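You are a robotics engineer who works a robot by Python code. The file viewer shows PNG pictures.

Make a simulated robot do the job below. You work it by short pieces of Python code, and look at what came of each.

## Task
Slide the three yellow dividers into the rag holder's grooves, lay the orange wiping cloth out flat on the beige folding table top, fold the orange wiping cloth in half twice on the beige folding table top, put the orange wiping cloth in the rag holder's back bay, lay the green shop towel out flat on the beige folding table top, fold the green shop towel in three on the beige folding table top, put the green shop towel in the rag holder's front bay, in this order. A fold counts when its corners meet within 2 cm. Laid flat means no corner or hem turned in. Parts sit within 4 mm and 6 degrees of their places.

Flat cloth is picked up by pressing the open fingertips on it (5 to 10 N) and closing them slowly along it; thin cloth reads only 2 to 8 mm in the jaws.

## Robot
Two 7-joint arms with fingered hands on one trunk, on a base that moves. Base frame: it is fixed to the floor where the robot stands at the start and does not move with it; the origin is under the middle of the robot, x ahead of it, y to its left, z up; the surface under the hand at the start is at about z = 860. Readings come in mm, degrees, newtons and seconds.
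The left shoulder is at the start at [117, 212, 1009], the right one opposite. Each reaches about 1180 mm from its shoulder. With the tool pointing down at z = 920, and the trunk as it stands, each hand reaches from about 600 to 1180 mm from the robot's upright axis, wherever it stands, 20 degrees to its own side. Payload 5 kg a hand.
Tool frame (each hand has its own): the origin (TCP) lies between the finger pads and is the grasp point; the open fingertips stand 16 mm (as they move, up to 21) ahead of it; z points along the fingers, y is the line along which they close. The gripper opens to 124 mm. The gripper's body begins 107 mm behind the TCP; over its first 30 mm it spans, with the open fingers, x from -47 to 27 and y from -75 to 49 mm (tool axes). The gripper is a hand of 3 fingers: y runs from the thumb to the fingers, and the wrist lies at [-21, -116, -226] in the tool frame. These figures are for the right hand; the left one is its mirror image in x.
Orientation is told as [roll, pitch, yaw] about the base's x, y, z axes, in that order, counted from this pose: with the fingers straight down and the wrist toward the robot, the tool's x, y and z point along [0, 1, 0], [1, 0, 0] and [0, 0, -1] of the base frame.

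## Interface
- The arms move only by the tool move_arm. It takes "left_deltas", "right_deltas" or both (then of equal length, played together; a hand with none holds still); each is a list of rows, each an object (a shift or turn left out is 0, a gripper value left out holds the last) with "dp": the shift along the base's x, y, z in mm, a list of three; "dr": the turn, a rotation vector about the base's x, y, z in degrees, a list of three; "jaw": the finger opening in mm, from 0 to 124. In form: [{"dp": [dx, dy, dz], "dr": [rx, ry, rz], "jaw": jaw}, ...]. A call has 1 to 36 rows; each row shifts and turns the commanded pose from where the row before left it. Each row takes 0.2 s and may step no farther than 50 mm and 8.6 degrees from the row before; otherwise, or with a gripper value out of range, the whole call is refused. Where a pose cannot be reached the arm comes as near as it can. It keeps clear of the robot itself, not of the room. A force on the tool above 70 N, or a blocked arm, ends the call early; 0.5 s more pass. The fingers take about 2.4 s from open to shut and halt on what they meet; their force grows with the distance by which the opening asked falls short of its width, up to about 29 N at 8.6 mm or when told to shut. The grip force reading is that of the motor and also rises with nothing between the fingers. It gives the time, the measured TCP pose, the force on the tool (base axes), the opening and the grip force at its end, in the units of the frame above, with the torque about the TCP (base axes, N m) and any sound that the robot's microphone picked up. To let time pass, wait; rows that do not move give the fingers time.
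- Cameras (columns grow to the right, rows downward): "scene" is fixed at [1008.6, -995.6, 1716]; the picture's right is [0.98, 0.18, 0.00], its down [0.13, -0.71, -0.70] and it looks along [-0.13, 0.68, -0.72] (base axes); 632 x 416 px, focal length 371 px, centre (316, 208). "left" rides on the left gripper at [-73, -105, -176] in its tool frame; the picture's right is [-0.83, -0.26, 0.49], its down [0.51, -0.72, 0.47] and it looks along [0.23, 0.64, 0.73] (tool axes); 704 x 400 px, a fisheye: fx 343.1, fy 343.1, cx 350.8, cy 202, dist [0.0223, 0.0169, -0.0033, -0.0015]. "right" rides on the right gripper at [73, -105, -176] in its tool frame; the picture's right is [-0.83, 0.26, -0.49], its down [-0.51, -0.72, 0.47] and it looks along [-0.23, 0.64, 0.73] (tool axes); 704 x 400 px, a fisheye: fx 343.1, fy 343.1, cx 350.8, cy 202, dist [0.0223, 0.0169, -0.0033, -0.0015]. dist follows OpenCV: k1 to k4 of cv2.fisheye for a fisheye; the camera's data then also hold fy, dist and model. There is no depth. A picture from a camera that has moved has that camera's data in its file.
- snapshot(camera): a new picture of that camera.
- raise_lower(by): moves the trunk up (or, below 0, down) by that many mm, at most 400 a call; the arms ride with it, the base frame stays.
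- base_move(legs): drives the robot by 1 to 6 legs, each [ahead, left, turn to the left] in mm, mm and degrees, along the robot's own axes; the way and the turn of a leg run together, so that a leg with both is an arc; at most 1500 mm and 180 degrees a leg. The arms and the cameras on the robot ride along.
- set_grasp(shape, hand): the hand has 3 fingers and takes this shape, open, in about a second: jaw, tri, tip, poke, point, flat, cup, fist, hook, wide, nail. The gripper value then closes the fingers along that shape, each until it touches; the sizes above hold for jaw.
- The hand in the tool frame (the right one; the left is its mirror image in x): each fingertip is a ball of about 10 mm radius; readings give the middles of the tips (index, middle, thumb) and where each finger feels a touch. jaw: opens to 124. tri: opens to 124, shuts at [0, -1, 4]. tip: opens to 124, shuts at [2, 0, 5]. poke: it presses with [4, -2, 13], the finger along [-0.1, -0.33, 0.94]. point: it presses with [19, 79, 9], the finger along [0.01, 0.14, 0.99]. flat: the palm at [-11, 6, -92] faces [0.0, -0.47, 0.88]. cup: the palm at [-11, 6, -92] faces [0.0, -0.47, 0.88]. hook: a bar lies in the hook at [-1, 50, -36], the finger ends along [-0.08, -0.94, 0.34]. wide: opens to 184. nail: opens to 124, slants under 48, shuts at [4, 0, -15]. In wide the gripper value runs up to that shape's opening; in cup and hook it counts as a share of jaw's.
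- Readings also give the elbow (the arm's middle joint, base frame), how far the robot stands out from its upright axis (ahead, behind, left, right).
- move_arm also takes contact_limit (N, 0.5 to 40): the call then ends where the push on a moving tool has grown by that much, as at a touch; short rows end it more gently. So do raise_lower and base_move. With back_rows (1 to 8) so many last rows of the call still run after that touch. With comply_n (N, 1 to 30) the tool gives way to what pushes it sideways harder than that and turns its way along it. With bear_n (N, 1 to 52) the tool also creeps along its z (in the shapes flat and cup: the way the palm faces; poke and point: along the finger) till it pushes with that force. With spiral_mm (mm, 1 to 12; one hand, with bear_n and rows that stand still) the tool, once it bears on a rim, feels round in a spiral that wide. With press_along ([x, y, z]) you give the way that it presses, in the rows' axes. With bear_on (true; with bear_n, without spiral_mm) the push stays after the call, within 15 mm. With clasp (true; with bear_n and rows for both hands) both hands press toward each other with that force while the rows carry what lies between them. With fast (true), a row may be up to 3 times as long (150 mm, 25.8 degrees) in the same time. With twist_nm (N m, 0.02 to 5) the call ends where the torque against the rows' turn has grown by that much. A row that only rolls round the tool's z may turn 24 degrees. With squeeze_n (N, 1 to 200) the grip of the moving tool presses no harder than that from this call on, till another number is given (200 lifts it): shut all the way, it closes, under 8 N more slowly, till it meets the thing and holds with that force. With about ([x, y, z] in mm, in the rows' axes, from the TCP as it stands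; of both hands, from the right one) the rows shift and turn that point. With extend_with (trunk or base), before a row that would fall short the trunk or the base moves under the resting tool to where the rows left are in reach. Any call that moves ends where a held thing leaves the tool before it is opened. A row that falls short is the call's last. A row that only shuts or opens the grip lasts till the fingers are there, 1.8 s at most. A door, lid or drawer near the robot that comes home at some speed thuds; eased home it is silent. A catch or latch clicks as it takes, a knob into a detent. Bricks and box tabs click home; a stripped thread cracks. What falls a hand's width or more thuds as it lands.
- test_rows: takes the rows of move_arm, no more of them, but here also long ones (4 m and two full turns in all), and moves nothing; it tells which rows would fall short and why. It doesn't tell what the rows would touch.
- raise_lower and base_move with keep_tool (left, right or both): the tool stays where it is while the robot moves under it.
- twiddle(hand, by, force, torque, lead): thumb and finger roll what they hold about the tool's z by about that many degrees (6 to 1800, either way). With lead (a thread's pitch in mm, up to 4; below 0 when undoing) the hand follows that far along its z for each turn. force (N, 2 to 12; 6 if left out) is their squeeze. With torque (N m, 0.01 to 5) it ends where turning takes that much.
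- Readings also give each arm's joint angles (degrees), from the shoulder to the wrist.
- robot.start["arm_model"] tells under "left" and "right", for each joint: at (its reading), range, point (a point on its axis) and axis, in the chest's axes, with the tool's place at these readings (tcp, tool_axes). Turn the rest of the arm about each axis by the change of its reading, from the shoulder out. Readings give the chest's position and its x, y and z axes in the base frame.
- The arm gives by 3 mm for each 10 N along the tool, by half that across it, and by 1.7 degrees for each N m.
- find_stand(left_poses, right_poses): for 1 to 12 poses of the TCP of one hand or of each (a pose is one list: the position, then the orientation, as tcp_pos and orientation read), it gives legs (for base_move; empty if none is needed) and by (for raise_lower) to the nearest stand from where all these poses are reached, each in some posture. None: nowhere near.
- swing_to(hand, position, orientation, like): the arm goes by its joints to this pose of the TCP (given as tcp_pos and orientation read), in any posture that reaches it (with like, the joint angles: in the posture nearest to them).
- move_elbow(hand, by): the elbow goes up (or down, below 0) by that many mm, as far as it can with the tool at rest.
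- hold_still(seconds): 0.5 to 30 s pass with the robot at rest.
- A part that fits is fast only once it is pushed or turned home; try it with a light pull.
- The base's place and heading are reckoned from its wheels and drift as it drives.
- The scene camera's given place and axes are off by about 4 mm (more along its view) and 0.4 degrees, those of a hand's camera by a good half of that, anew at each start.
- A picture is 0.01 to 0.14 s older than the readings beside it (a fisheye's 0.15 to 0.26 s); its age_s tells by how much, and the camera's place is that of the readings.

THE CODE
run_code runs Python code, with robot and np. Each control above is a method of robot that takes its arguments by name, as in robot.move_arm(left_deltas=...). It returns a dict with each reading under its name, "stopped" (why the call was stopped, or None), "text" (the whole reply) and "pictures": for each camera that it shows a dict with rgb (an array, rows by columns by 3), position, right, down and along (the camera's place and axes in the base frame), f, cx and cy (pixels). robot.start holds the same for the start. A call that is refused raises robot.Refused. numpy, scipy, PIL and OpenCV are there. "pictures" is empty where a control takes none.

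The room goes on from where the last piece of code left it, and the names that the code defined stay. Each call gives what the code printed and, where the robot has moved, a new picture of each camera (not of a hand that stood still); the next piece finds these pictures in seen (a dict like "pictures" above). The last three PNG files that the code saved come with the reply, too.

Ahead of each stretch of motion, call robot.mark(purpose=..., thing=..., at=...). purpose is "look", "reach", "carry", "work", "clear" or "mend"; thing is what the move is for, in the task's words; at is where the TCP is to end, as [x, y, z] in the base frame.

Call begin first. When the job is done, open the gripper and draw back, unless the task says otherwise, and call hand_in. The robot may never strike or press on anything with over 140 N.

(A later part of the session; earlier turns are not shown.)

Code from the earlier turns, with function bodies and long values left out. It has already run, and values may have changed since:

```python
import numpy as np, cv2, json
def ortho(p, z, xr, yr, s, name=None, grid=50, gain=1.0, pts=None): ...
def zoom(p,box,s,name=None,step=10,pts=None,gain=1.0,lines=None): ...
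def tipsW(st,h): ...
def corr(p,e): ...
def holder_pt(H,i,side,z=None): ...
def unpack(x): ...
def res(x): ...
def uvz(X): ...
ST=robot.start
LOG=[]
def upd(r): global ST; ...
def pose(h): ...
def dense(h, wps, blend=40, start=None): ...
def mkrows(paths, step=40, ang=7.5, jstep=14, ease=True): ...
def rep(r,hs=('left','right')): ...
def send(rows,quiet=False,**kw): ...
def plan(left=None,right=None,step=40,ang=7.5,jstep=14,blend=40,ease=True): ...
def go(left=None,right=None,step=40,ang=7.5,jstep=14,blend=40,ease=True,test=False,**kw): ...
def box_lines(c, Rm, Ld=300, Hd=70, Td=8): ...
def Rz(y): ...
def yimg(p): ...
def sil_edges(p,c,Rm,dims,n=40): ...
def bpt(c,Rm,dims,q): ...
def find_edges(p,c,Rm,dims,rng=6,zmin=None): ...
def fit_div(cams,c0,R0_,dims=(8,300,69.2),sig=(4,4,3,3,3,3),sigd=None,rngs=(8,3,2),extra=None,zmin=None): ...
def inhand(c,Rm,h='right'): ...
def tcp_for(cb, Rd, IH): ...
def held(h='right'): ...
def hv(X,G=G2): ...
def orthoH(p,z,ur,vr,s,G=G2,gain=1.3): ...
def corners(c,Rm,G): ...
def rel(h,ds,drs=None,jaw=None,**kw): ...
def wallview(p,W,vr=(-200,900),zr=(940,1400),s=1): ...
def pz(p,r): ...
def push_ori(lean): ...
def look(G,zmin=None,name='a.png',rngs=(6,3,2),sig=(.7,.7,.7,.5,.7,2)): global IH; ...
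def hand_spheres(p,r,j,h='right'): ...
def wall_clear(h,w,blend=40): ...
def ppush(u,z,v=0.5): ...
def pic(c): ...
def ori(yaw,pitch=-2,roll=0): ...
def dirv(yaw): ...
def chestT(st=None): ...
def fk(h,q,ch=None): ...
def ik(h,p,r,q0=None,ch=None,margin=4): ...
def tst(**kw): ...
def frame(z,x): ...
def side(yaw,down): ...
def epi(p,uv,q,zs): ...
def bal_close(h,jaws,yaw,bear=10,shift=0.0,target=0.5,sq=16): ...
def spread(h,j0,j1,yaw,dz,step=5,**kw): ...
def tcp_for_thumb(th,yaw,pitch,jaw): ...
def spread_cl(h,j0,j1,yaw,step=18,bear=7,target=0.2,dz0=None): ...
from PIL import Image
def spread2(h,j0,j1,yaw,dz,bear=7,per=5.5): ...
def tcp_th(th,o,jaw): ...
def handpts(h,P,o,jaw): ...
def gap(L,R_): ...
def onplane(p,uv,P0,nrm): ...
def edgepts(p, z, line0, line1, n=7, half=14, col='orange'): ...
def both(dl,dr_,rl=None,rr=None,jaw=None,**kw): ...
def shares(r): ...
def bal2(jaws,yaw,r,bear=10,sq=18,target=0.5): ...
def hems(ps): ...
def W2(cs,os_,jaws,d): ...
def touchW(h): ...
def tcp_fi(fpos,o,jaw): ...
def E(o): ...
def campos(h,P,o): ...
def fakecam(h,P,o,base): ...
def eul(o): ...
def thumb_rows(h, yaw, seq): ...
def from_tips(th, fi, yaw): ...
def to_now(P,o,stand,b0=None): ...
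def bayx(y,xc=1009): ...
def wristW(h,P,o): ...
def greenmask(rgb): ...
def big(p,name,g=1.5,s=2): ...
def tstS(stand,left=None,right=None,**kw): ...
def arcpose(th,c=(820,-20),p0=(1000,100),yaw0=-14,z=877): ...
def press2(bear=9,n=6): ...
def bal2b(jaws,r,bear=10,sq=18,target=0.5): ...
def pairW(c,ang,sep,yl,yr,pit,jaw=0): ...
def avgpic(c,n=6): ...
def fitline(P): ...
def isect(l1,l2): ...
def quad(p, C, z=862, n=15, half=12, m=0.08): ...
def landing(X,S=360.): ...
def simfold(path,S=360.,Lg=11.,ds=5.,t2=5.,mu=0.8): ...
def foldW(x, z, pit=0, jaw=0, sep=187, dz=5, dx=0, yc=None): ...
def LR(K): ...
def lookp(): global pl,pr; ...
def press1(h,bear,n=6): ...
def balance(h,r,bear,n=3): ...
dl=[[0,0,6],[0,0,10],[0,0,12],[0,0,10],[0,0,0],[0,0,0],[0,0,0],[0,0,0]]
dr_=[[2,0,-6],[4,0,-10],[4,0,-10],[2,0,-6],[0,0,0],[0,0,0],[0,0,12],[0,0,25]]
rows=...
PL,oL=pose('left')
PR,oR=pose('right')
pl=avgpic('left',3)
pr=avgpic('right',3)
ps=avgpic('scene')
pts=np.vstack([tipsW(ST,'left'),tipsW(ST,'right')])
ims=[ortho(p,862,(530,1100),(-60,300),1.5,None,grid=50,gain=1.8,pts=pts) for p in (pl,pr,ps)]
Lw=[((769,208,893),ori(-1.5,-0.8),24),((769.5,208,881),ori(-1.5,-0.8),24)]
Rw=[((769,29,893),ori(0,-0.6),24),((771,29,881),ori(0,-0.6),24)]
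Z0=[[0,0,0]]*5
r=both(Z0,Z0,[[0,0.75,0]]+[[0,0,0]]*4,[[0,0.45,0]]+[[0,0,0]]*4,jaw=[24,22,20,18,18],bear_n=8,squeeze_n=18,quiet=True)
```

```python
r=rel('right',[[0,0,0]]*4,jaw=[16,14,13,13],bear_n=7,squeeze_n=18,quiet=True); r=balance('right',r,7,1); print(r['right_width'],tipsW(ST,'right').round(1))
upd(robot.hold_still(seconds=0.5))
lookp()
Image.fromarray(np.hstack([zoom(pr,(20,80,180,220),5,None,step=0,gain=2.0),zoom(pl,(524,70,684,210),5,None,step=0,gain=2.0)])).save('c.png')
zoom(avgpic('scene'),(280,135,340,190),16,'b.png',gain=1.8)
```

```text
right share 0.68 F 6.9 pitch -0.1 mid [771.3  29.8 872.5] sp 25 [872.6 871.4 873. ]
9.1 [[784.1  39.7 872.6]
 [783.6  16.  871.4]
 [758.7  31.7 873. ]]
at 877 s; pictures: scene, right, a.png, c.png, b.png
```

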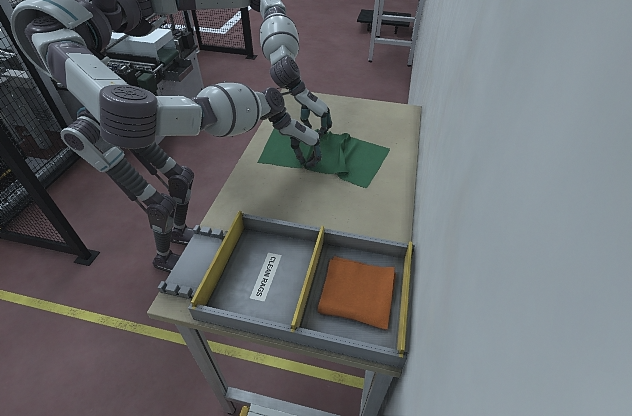

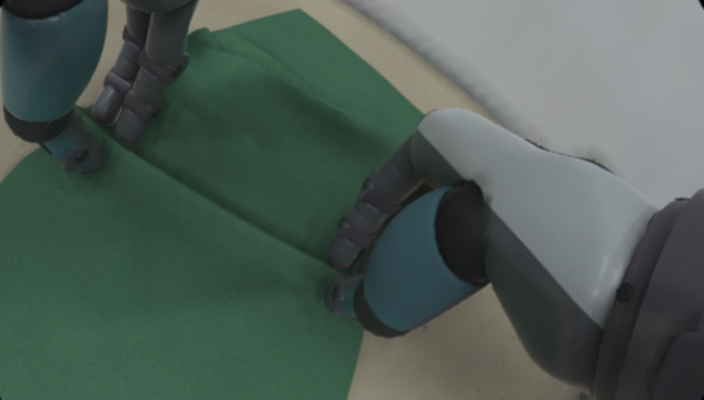

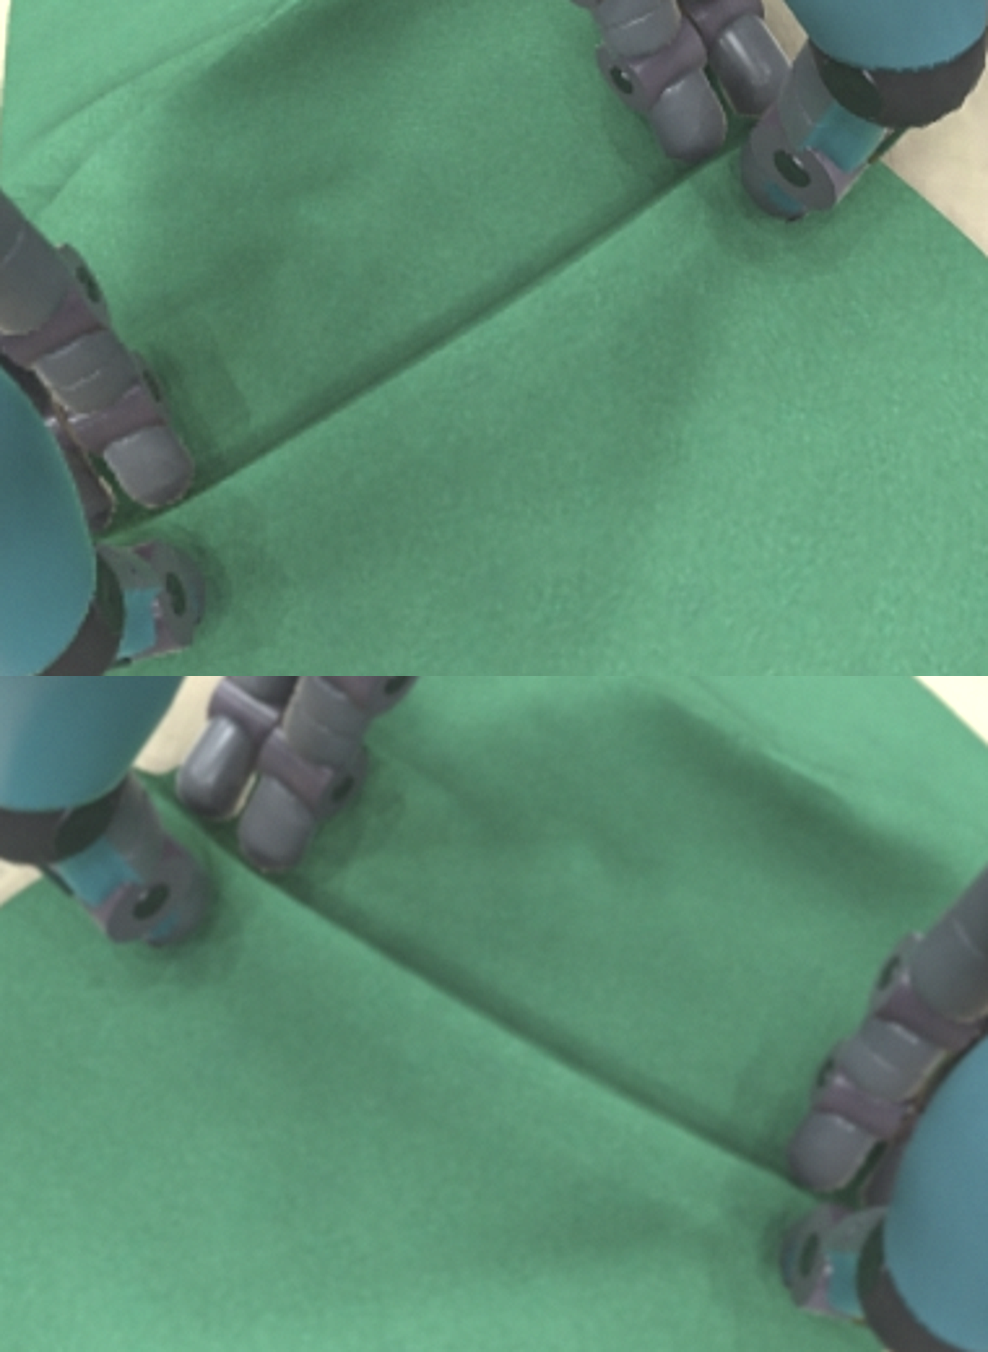

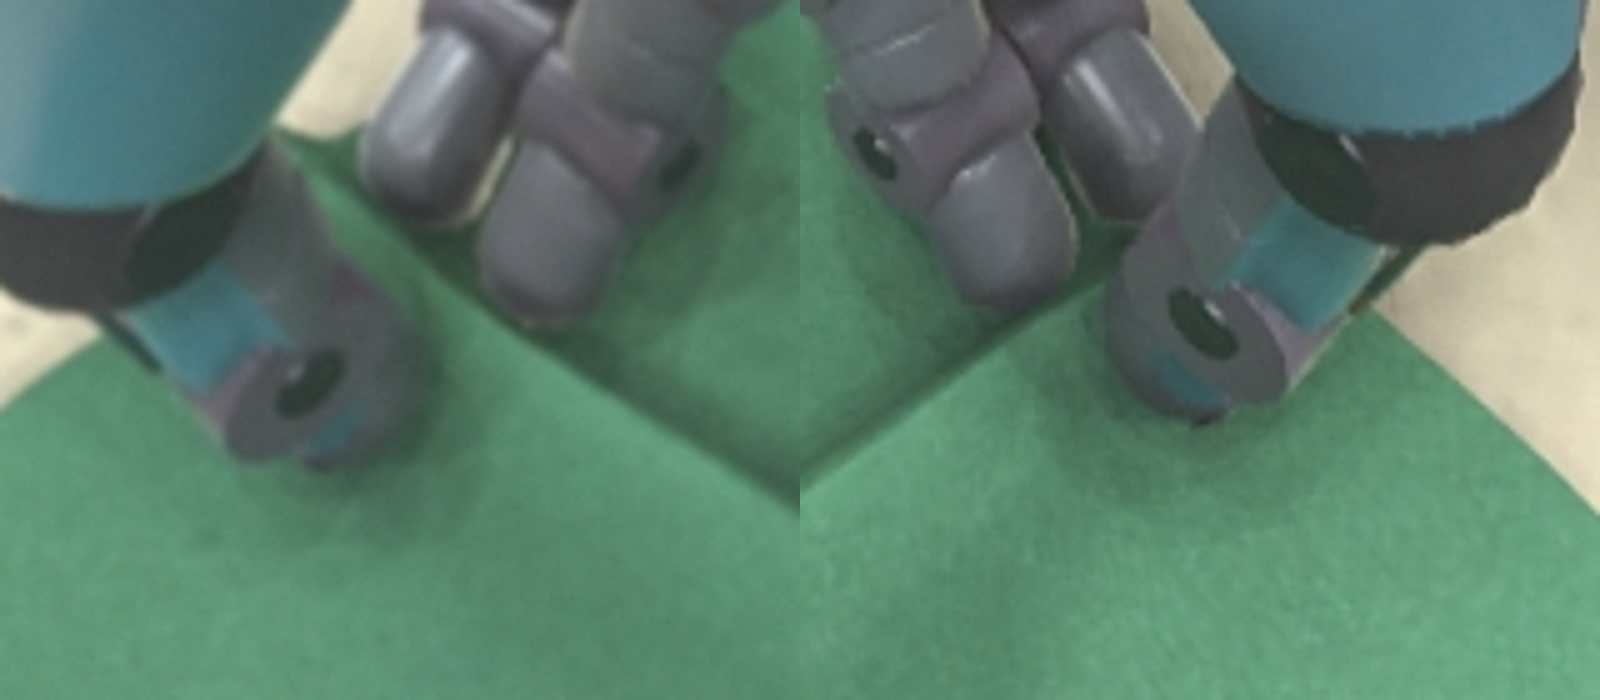

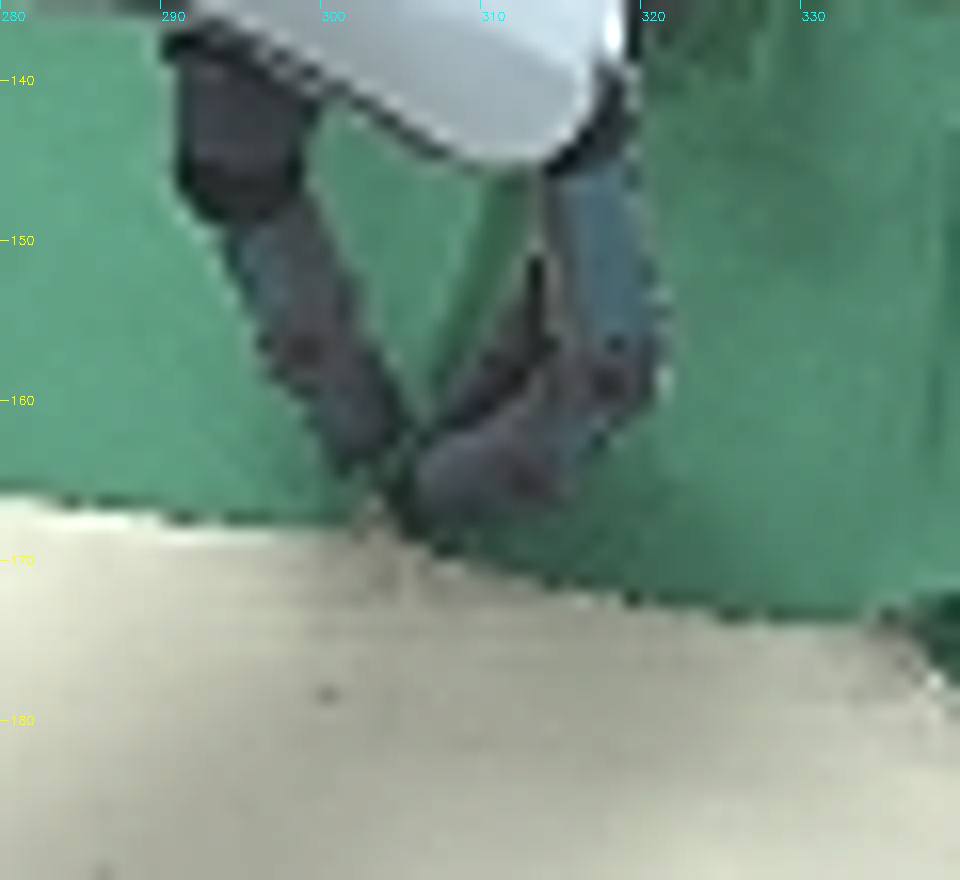

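```python
ds=[[0,0,5],[0,0,6],[0,0,2],[0,0,0]]
rows={'left_deltas':[{'dp':d,'jaw':j} for d,j in zip(ds,[18,22,32,38])],'right_deltas':[{'dp':d,'jaw':j} for d,j in zip(ds,[13,18,30,38])]}
r=send(rows)
upd(robot.hold_still(seconds=0.5))
lookp(); ps=avgpic('scene')
zoom(ps,(280,135,340,190),16,'c.png',gain=1.8)
pts=np.vstack([tipsW(ST,'left'),tipsW(ST,'right')]); print(pts.round(1))
ims=[ortho(p,866,(680,900),(-30,270),2.2,None,grid=20,gain=1.9,pts=pts) for p in (pl,pr)]
Image.fromarray(np.hstack(ims)).save('b.png')
print('near (scene)',edgepts(ps,862,(606,235),(608,20),n=8,half=14,col='green').round(1).tolist())
```

```text
left [768.9, 205.0, 884.4] [0.3, -0.1, -1.9] F [0.4, -0.4, -0.5] T [-0.05, -0.01, 0.0] w 36.2 g 0.0
right [769.5, 29.4, 883.7] [-0.2, 0.0, -0.2] F [-0.5, 0.6, -0.6] T [0.01, 0.01, -0.03] w 37.1 g 0.0
  | left joints allow a turn about the tool's z of: [220.0, -40.0] / right joints allow a turn about the tool's z of: [40.0, -40.0] / stops so far: 1
[[797.  196.4 879.7]
 [797.8 219.9 879.5]
 [739.8 205.3 880.4]
 [796.9  37.2 878.4]
 [798.   14.5 878.3]
 [739.5  29.  879.6]]
near (scene) [[603.0, 204.3], [602.8, 173.5], [602.6, 142.8], [602.4, 112.1], [601.4, 81.4], [602.7, 50.7], [600.5, 19.9]]
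at 880 s; pictures: scene, right, left, a.png, c.png, b.png
```

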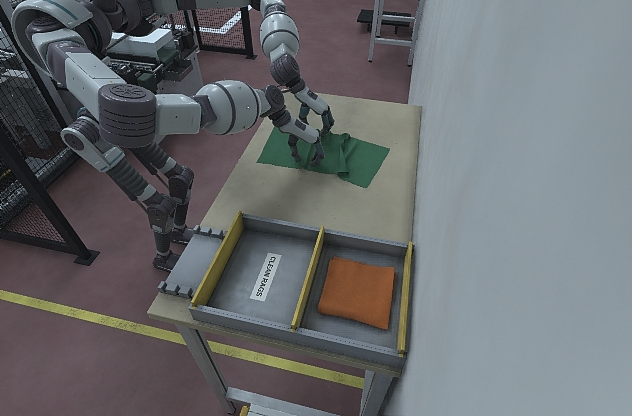

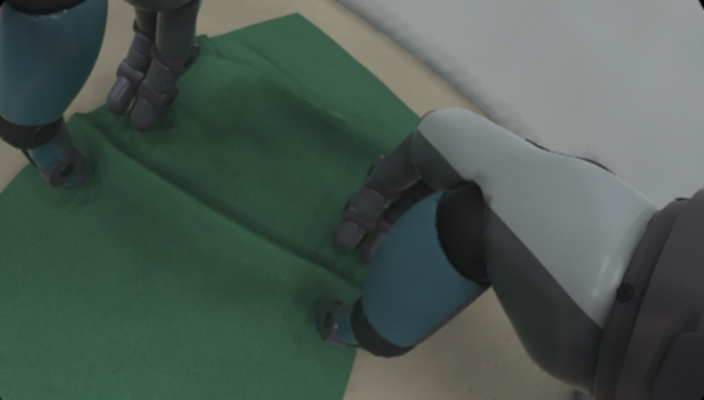

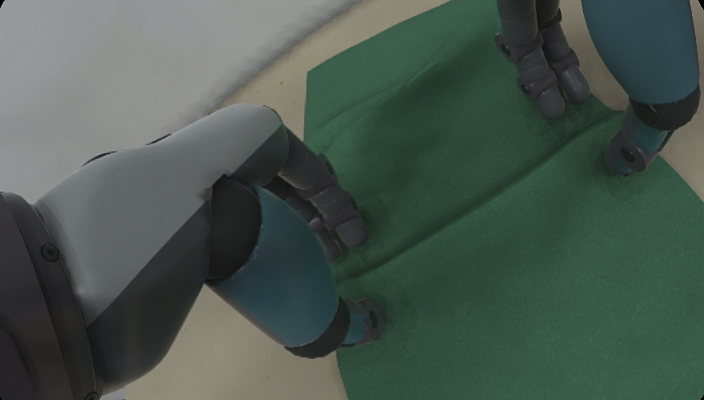

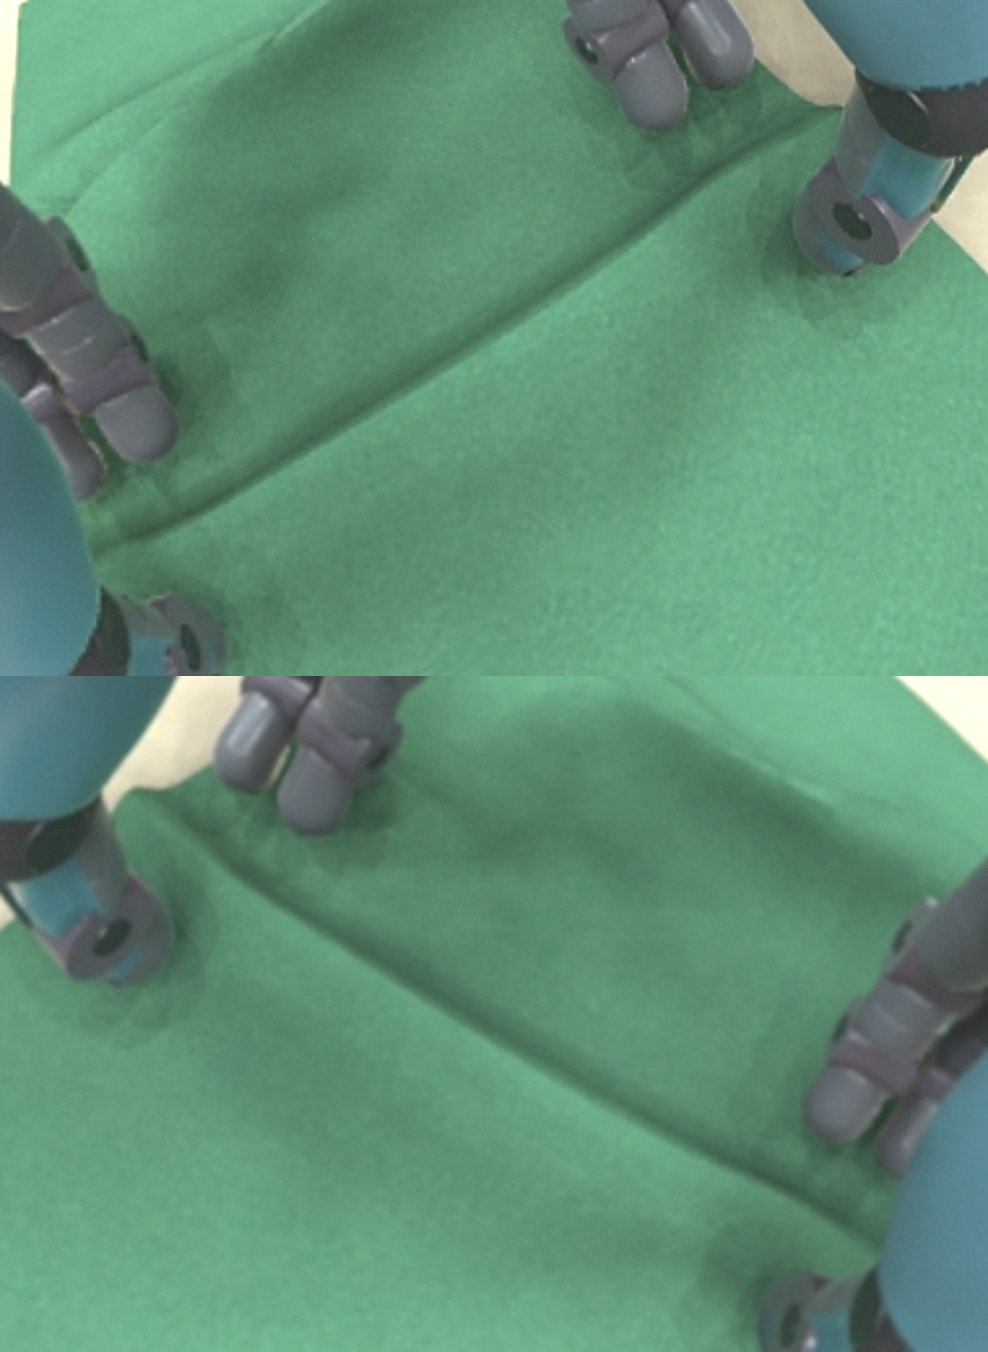

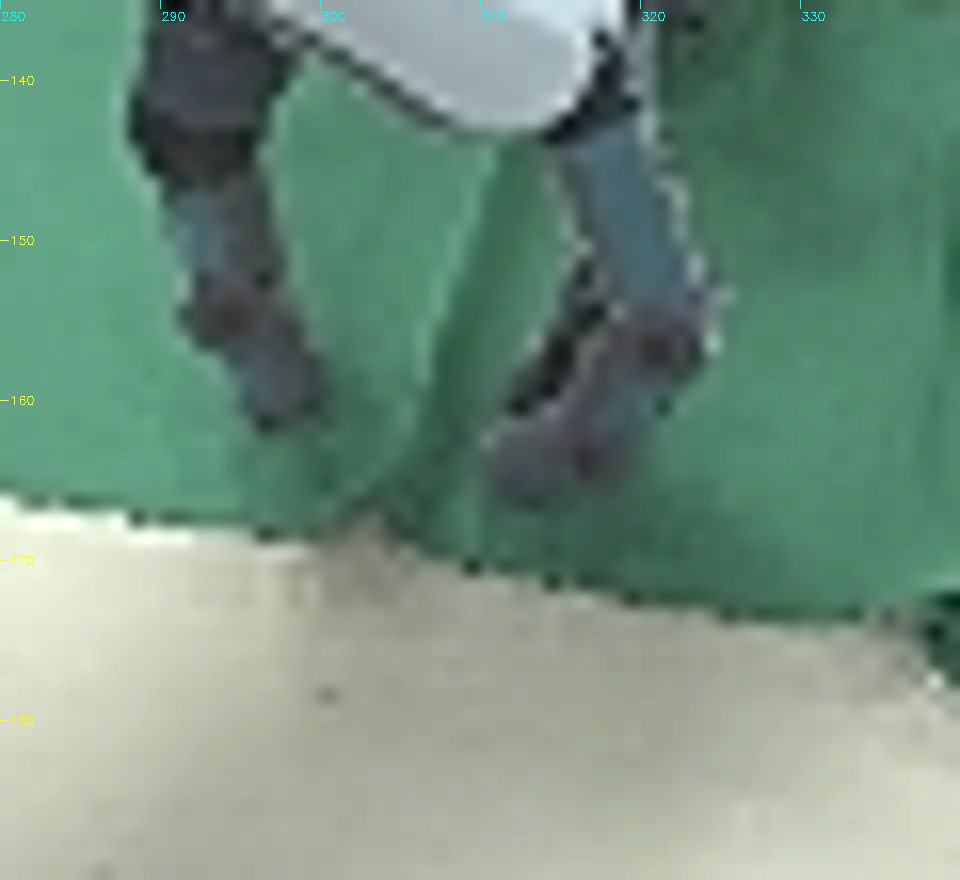

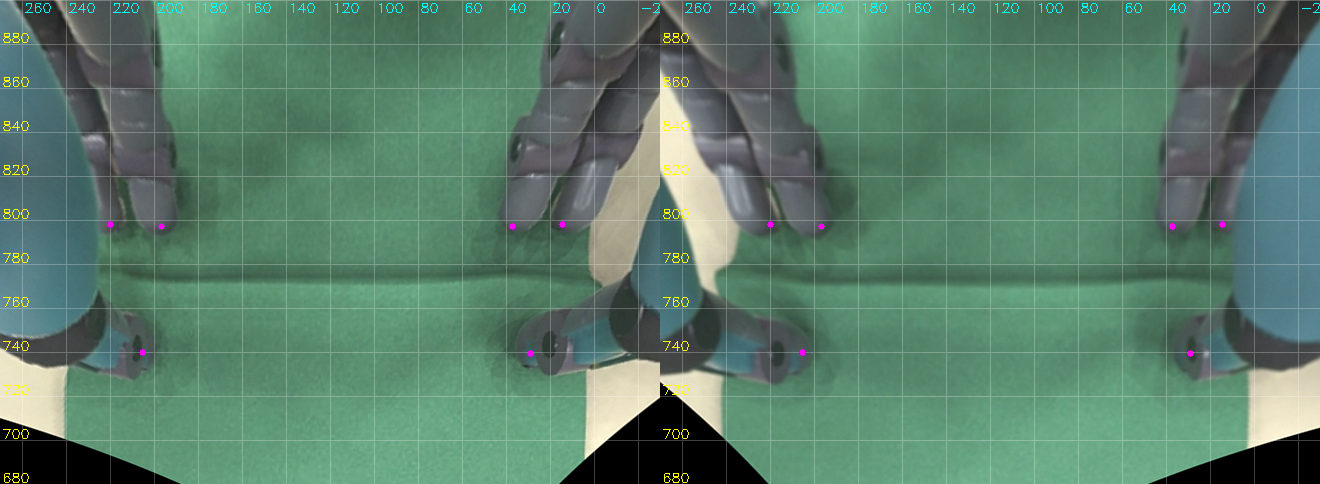

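```python
go(left=[((769,206,880),ori(-1.5,-0.2),38)],right=[((769,29,880),ori(0,-0.2),38)],quiet=True)
r=press2(7); sh=shares(r)
Z0=[[0,0,0]]*5
dp={h:float(np.clip((0.5-np.clip(sh[h][0],0,1))*0.8,-0.4,0.4)) for h in sh}
r=both(Z0,Z0,[[0,dp['left'],0]]+[[0,0,0]]*4,[[0,dp['right'],0]]+[[0,0,0]]*4,jaw=[36,33,30,27,27],bear_n=7,squeeze_n=18,quiet=True); sh=shares(r)
print(tipsW(ST,'left').round(1),tipsW(ST,'right').round(1))
upd(robot.hold_still(seconds=0.5))
lookp()
Image.fromarray(np.hstack([zoom(pr,(20,80,180,220),5,None,step=0,gain=2.0),zoom(pl,(524,70,684,210),5,None,step=0,gain=2.0)])).save('c.png')
zoom(avgpic('scene'),(280,135,340,190),16,'b.png',gain=1.8)
```

```text
left w 38.8 g 0.0 share 0.44 F 6.3 pitch -0.3 mid [768.9 207.8 872.3] z [871.6 871.4 873.1]
  right w 38.5 g 0.0 share 0.52 F 6.1 pitch -0.1 mid [769.   28.7 872.3] z [871.2 871.7 873.2]
  left w 23.5 g 7.2 share 1.23 F 1.1 pitch -0.2 mid [769.3 207.  873.6] z [873.  872.3 874.5]
  right w 32.8 g 0.1 share 0.92 F 3.5 pitch -0.5 mid [769.7  29.4 872. ] z [871.8 871.7 872.4]
[[785.3 197.4 873. ]
 [789.1 220.  872.3]
 [751.5 205.2 874.5]] [[797.9  39.1 871.8]
 [796.9  15.8 871.7]
 [741.9  31.3 872.4]]
at 884 s; pictures: scene, right, left, a.png, c.png, b.png
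```

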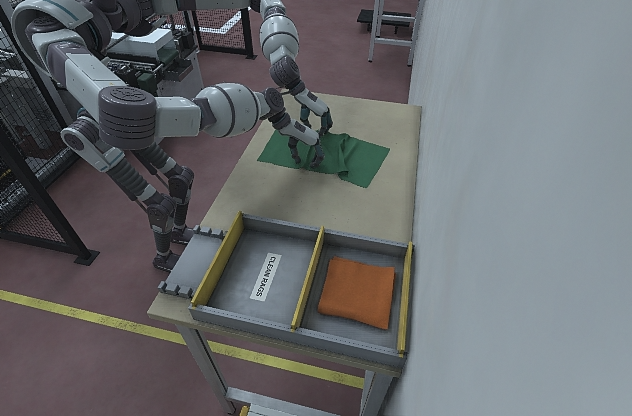

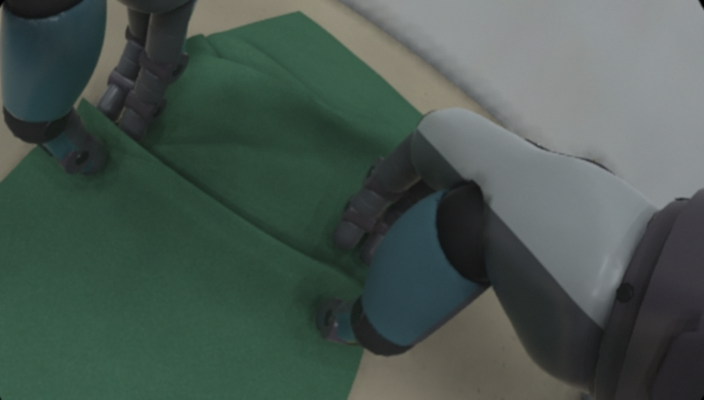

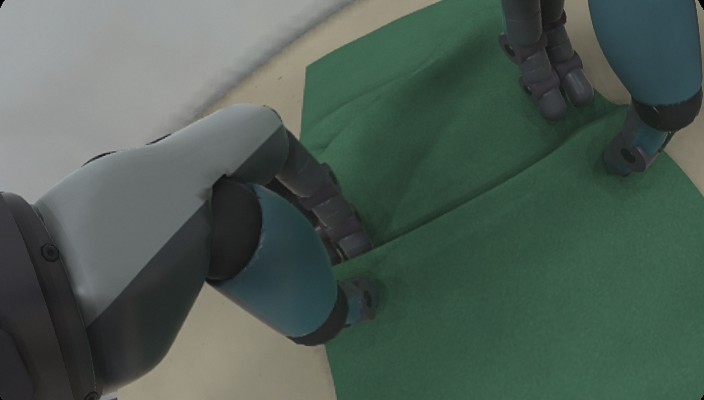

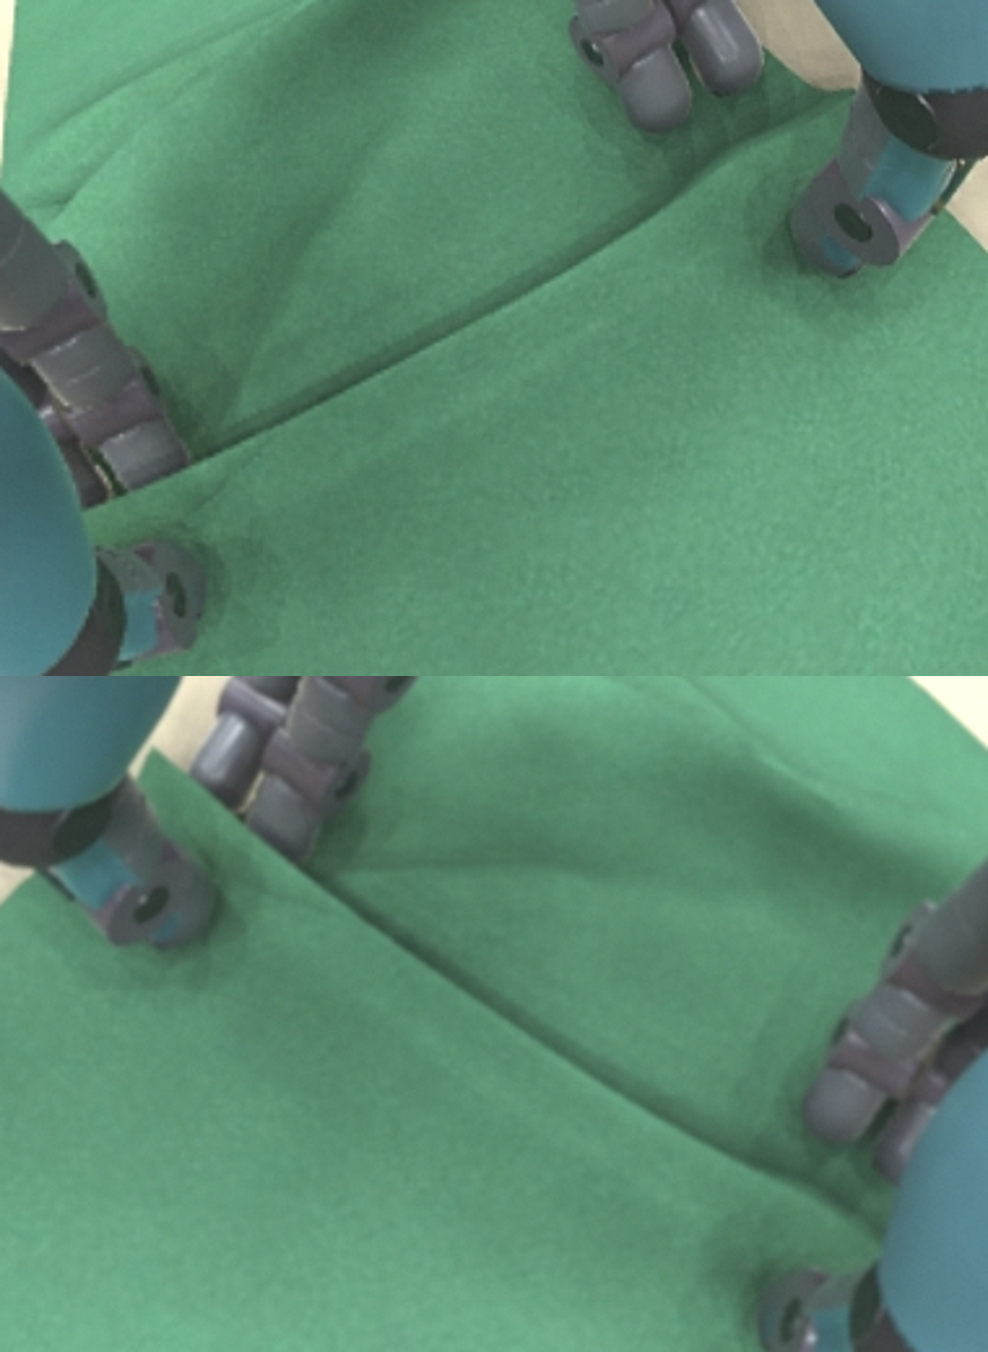

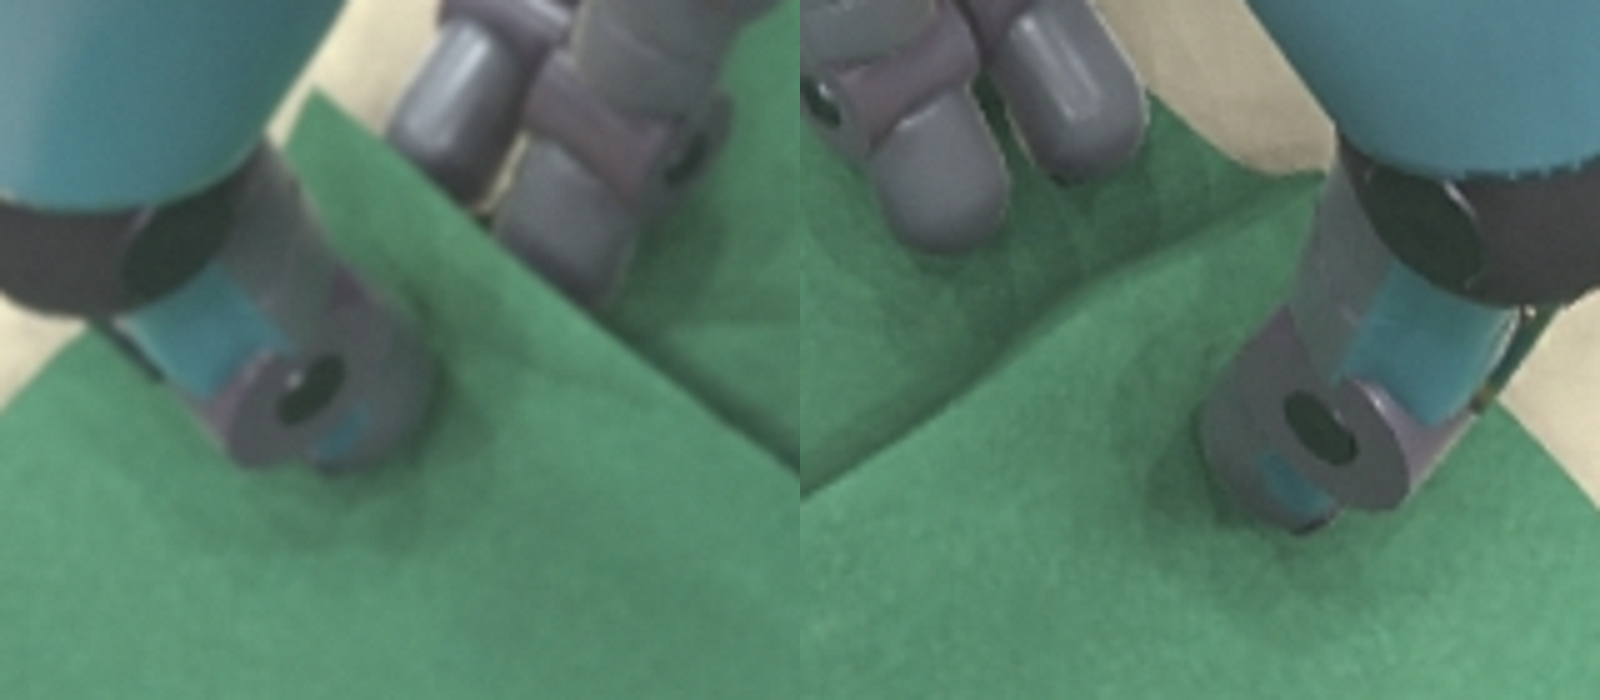

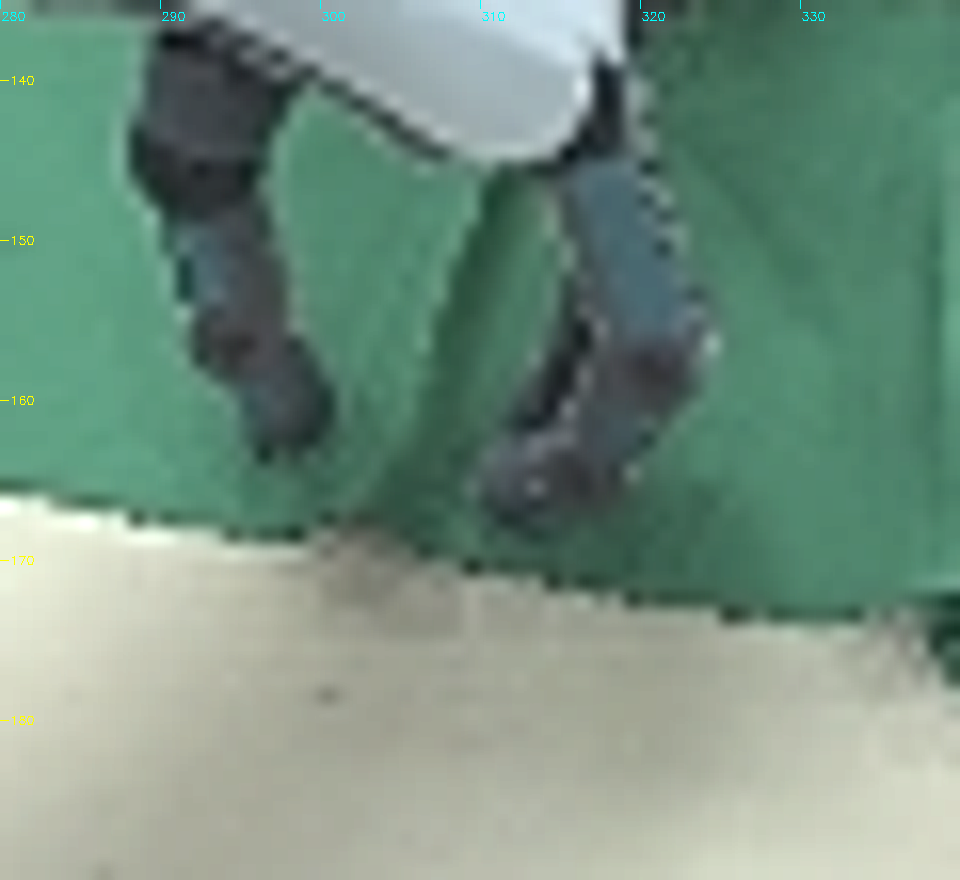

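```python
rows={'left_deltas':[{'dp':[0,0,0],'dr':[0,-0.2 if i==0 else 0,0],'jaw':j} for i,j in enumerate([26,23,20,17,15,15])],'right_deltas':[{'dp':[0,0,0],'jaw':j} for j in [26,24,22,20,18,18]]}
r=send(rows,quiet=True,bear_n=6,squeeze_n=18); sh=shares(r)
print(tipsW(ST,'left').round(1),tipsW(ST,'right').round(1))
upd(robot.hold_still(seconds=0.5))
lookp()
Image.fromarray(np.hstack([zoom(pr,(20,80,180,220),5,None,step=0,gain=2.0),zoom(pl,(524,70,684,210),5,None,step=0,gain=2.0)])).save('c.png')
```

```text
left w 14.7 g 0.0 share 0.49 F 5.9 pitch -0.6 mid [768.9 206.3 872.1] z [871.9 871.6 872.4]
  right w 15.6 g 2.6 share 0.49 F 6.2 pitch -0.5 mid [772.2  28.4 872. ] z [870.9 871.8 872.6]
[[785.8 196.  871.9]
 [788.  219.8 871.6]
 [750.9 204.7 872.4]] [[784.3  37.7 870.9]
 [786.2  14.4 871.8]
 [759.1  30.8 872.6]]
at 888 s; pictures: scene, right, left, a.png, c.png
```

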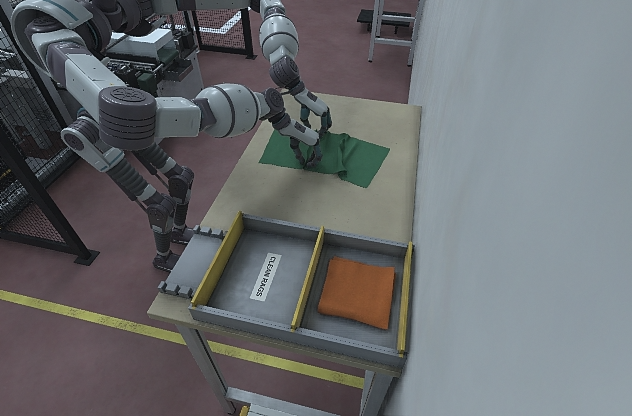

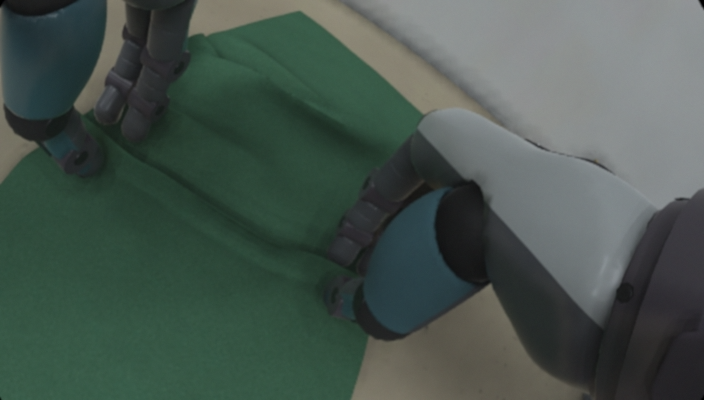

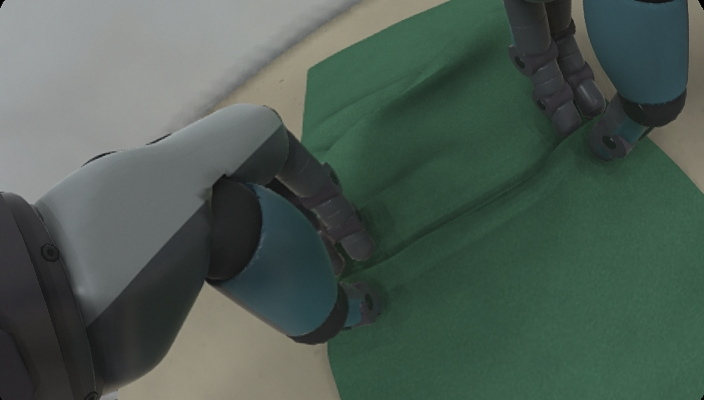

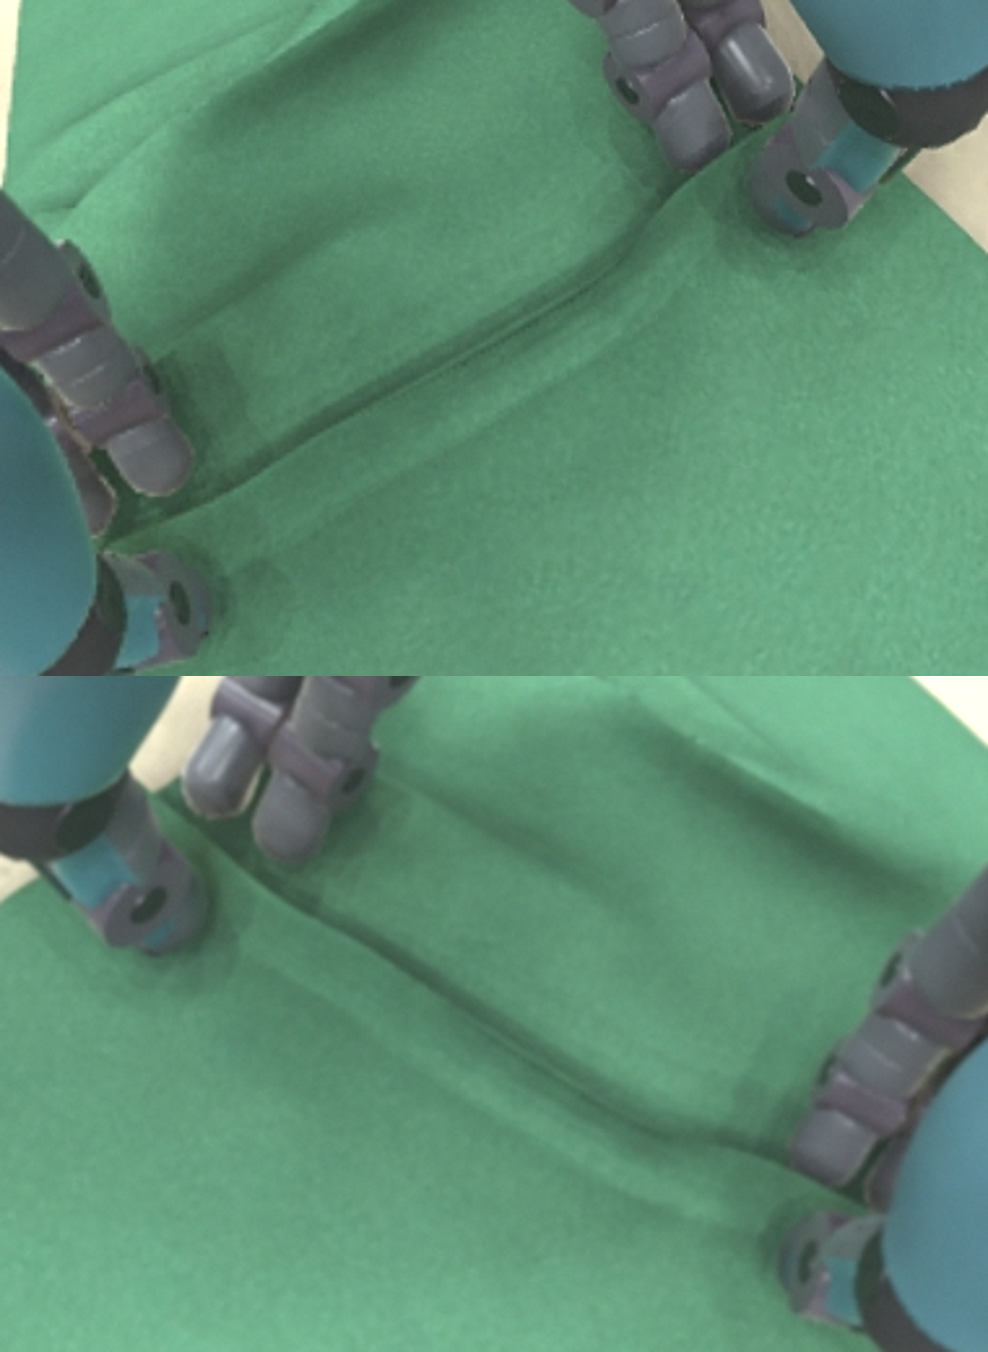

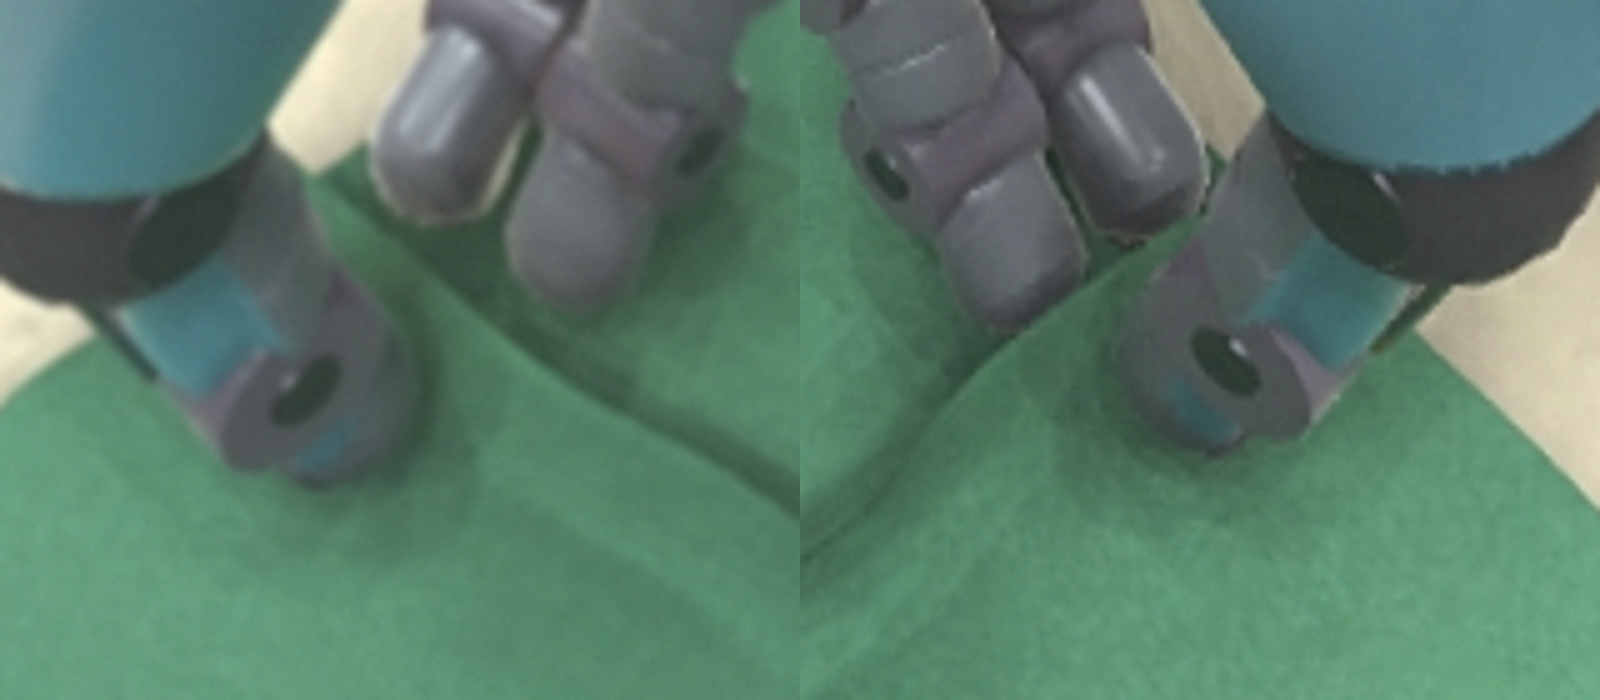

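```python
ps=avgpic('scene'); print('near (scene)',edgepts(ps,862,(612,235),(612,20),n=8,half=18,col='green').round(1).tolist())
zoom(ps,(280,135,340,190),16,'b.png',gain=1.8)
for r in LOG[-9:]: print(r.get('clock'),r['left_width'],r['left_force'],r['left_tcp_pos'][2],r['left_fingertips'],'|',r['right_width'],r['right_force'],r['right_tcp_pos'][2],r['right_fingertips'])
```

```text
near (scene) [[606.8, 204.3], [608.5, 173.6], [607.8, 142.9], [608.0, 112.1], [608.8, 81.4], [609.8, 50.7], [608.0, 20.0]]
879.0 36.2 [0.4, -0.4, -0.5] 884.4 [[-7.7, 28.3, 4.7], [15.8, 28.3, 5.0], [-0.7, -29.2, 3.9]] | 37.1 [-0.5, 0.6, -0.6] 883.7 [[7.8, 27.5, 5.2], [-14.9, 28.7, 5.4], [-0.6, -29.9, 4.0]]
879.5 36.2 [0.5, 0.9, 0.5] 884.4 [[-7.7, 28.3, 4.7], [15.8, 28.3, 5.0], [-0.7, -29.2, 3.9]] | 37.1 [-1.7, -0.1, 0.3] 883.6 [[7.8, 27.5, 5.2], [-14.9, 28.7, 5.4], [-0.6, -29.9, 4.0]]
880.4 36.2 [-1.0, -0.1, -0.2] 879.9 [[-7.7, 28.3, 4.7], [15.8, 28.3, 5.0], [-0.7, -29.2, 3.9]] | 37.1 [0.6, -0.2, 0.3] 880.7 [[7.8, 27.5, 5.2], [-14.9, 28.7, 5.4], [-0.6, -29.9, 4.0]]
881.3 37.5 [-0.1, 0.6, 6.5] 876.3 [[-7.7, 28.3, 4.7], [15.8, 28.3, 5.0], [0.4, -30.5, 2.9]] | 36.9 [0.7, -0.7, 4.6] 876.4 [[7.8, 27.5, 5.2], [-14.9, 28.7, 5.4], [-0.6, -29.9, 4.0]]
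882.1 38.8 [-0.1, 1.5, 6.5] 876.2 [[-8.1, 29.2, 4.8], [16.1, 28.8, 4.9], [0.4, -30.5, 2.9]] | 38.5 [-0.7, -0.8, 6.4] 876.3 [[7.8, 27.5, 5.2], [-15.4, 29.4, 4.6], [-0.7, -29.8, 3.0]]
883.4 23.5 [-0.5, -0.3, 1.1] 876.2 [[-7.9, 17.9, 3.3], [14.8, 21.1, 3.9], [-1.0, -16.1, 1.6]] | 32.8 [-1.2, -0.2, 3.5] 876.7 [[7.8, 27.5, 5.2], [-15.5, 26.6, 5.2], [-0.1, -28.4, 4.1]]
883.9 20.1 [-0.1, -1.1, 3.2] 876.7 [[-8.3, 15.9, 4.6], [14.7, 19.9, 3.8], [0.3, -16.7, 3.4]] | 34.0 [-0.4, 0.2, 3.1] 876.8 [[7.8, 27.5, 5.2], [-15.5, 26.6, 5.2], [0.8, -29.0, 4.3]]
887.5 14.7 [0.0, -0.3, 8.1] 876.7 [[-8.8, 17.1, 5.0], [15.1, 18.7, 5.2], [-0.9, -18.0, 4.1]] | 15.6 [0.1, 0.1, 4.2] 875.0 [[7.9, 13.5, 4.3], [-15.4, 15.5, 3.3], [1.0, -11.6, 2.3]]
888.1 14.8 [0.5, 0.0, 7.5] 876.9 [[-9.4, 18.0, 4.9], [16.5, 17.1, 5.1], [0.1, -19.1, 3.5]] | 13.0 [0.2, 0.3, 6.4] 875.9 [[9.1, 13.4, 3.9], [-16.7, 14.4, 4.4], [0.1, -14.1, 3.1]]
at 888 s; pictures: b.png
```

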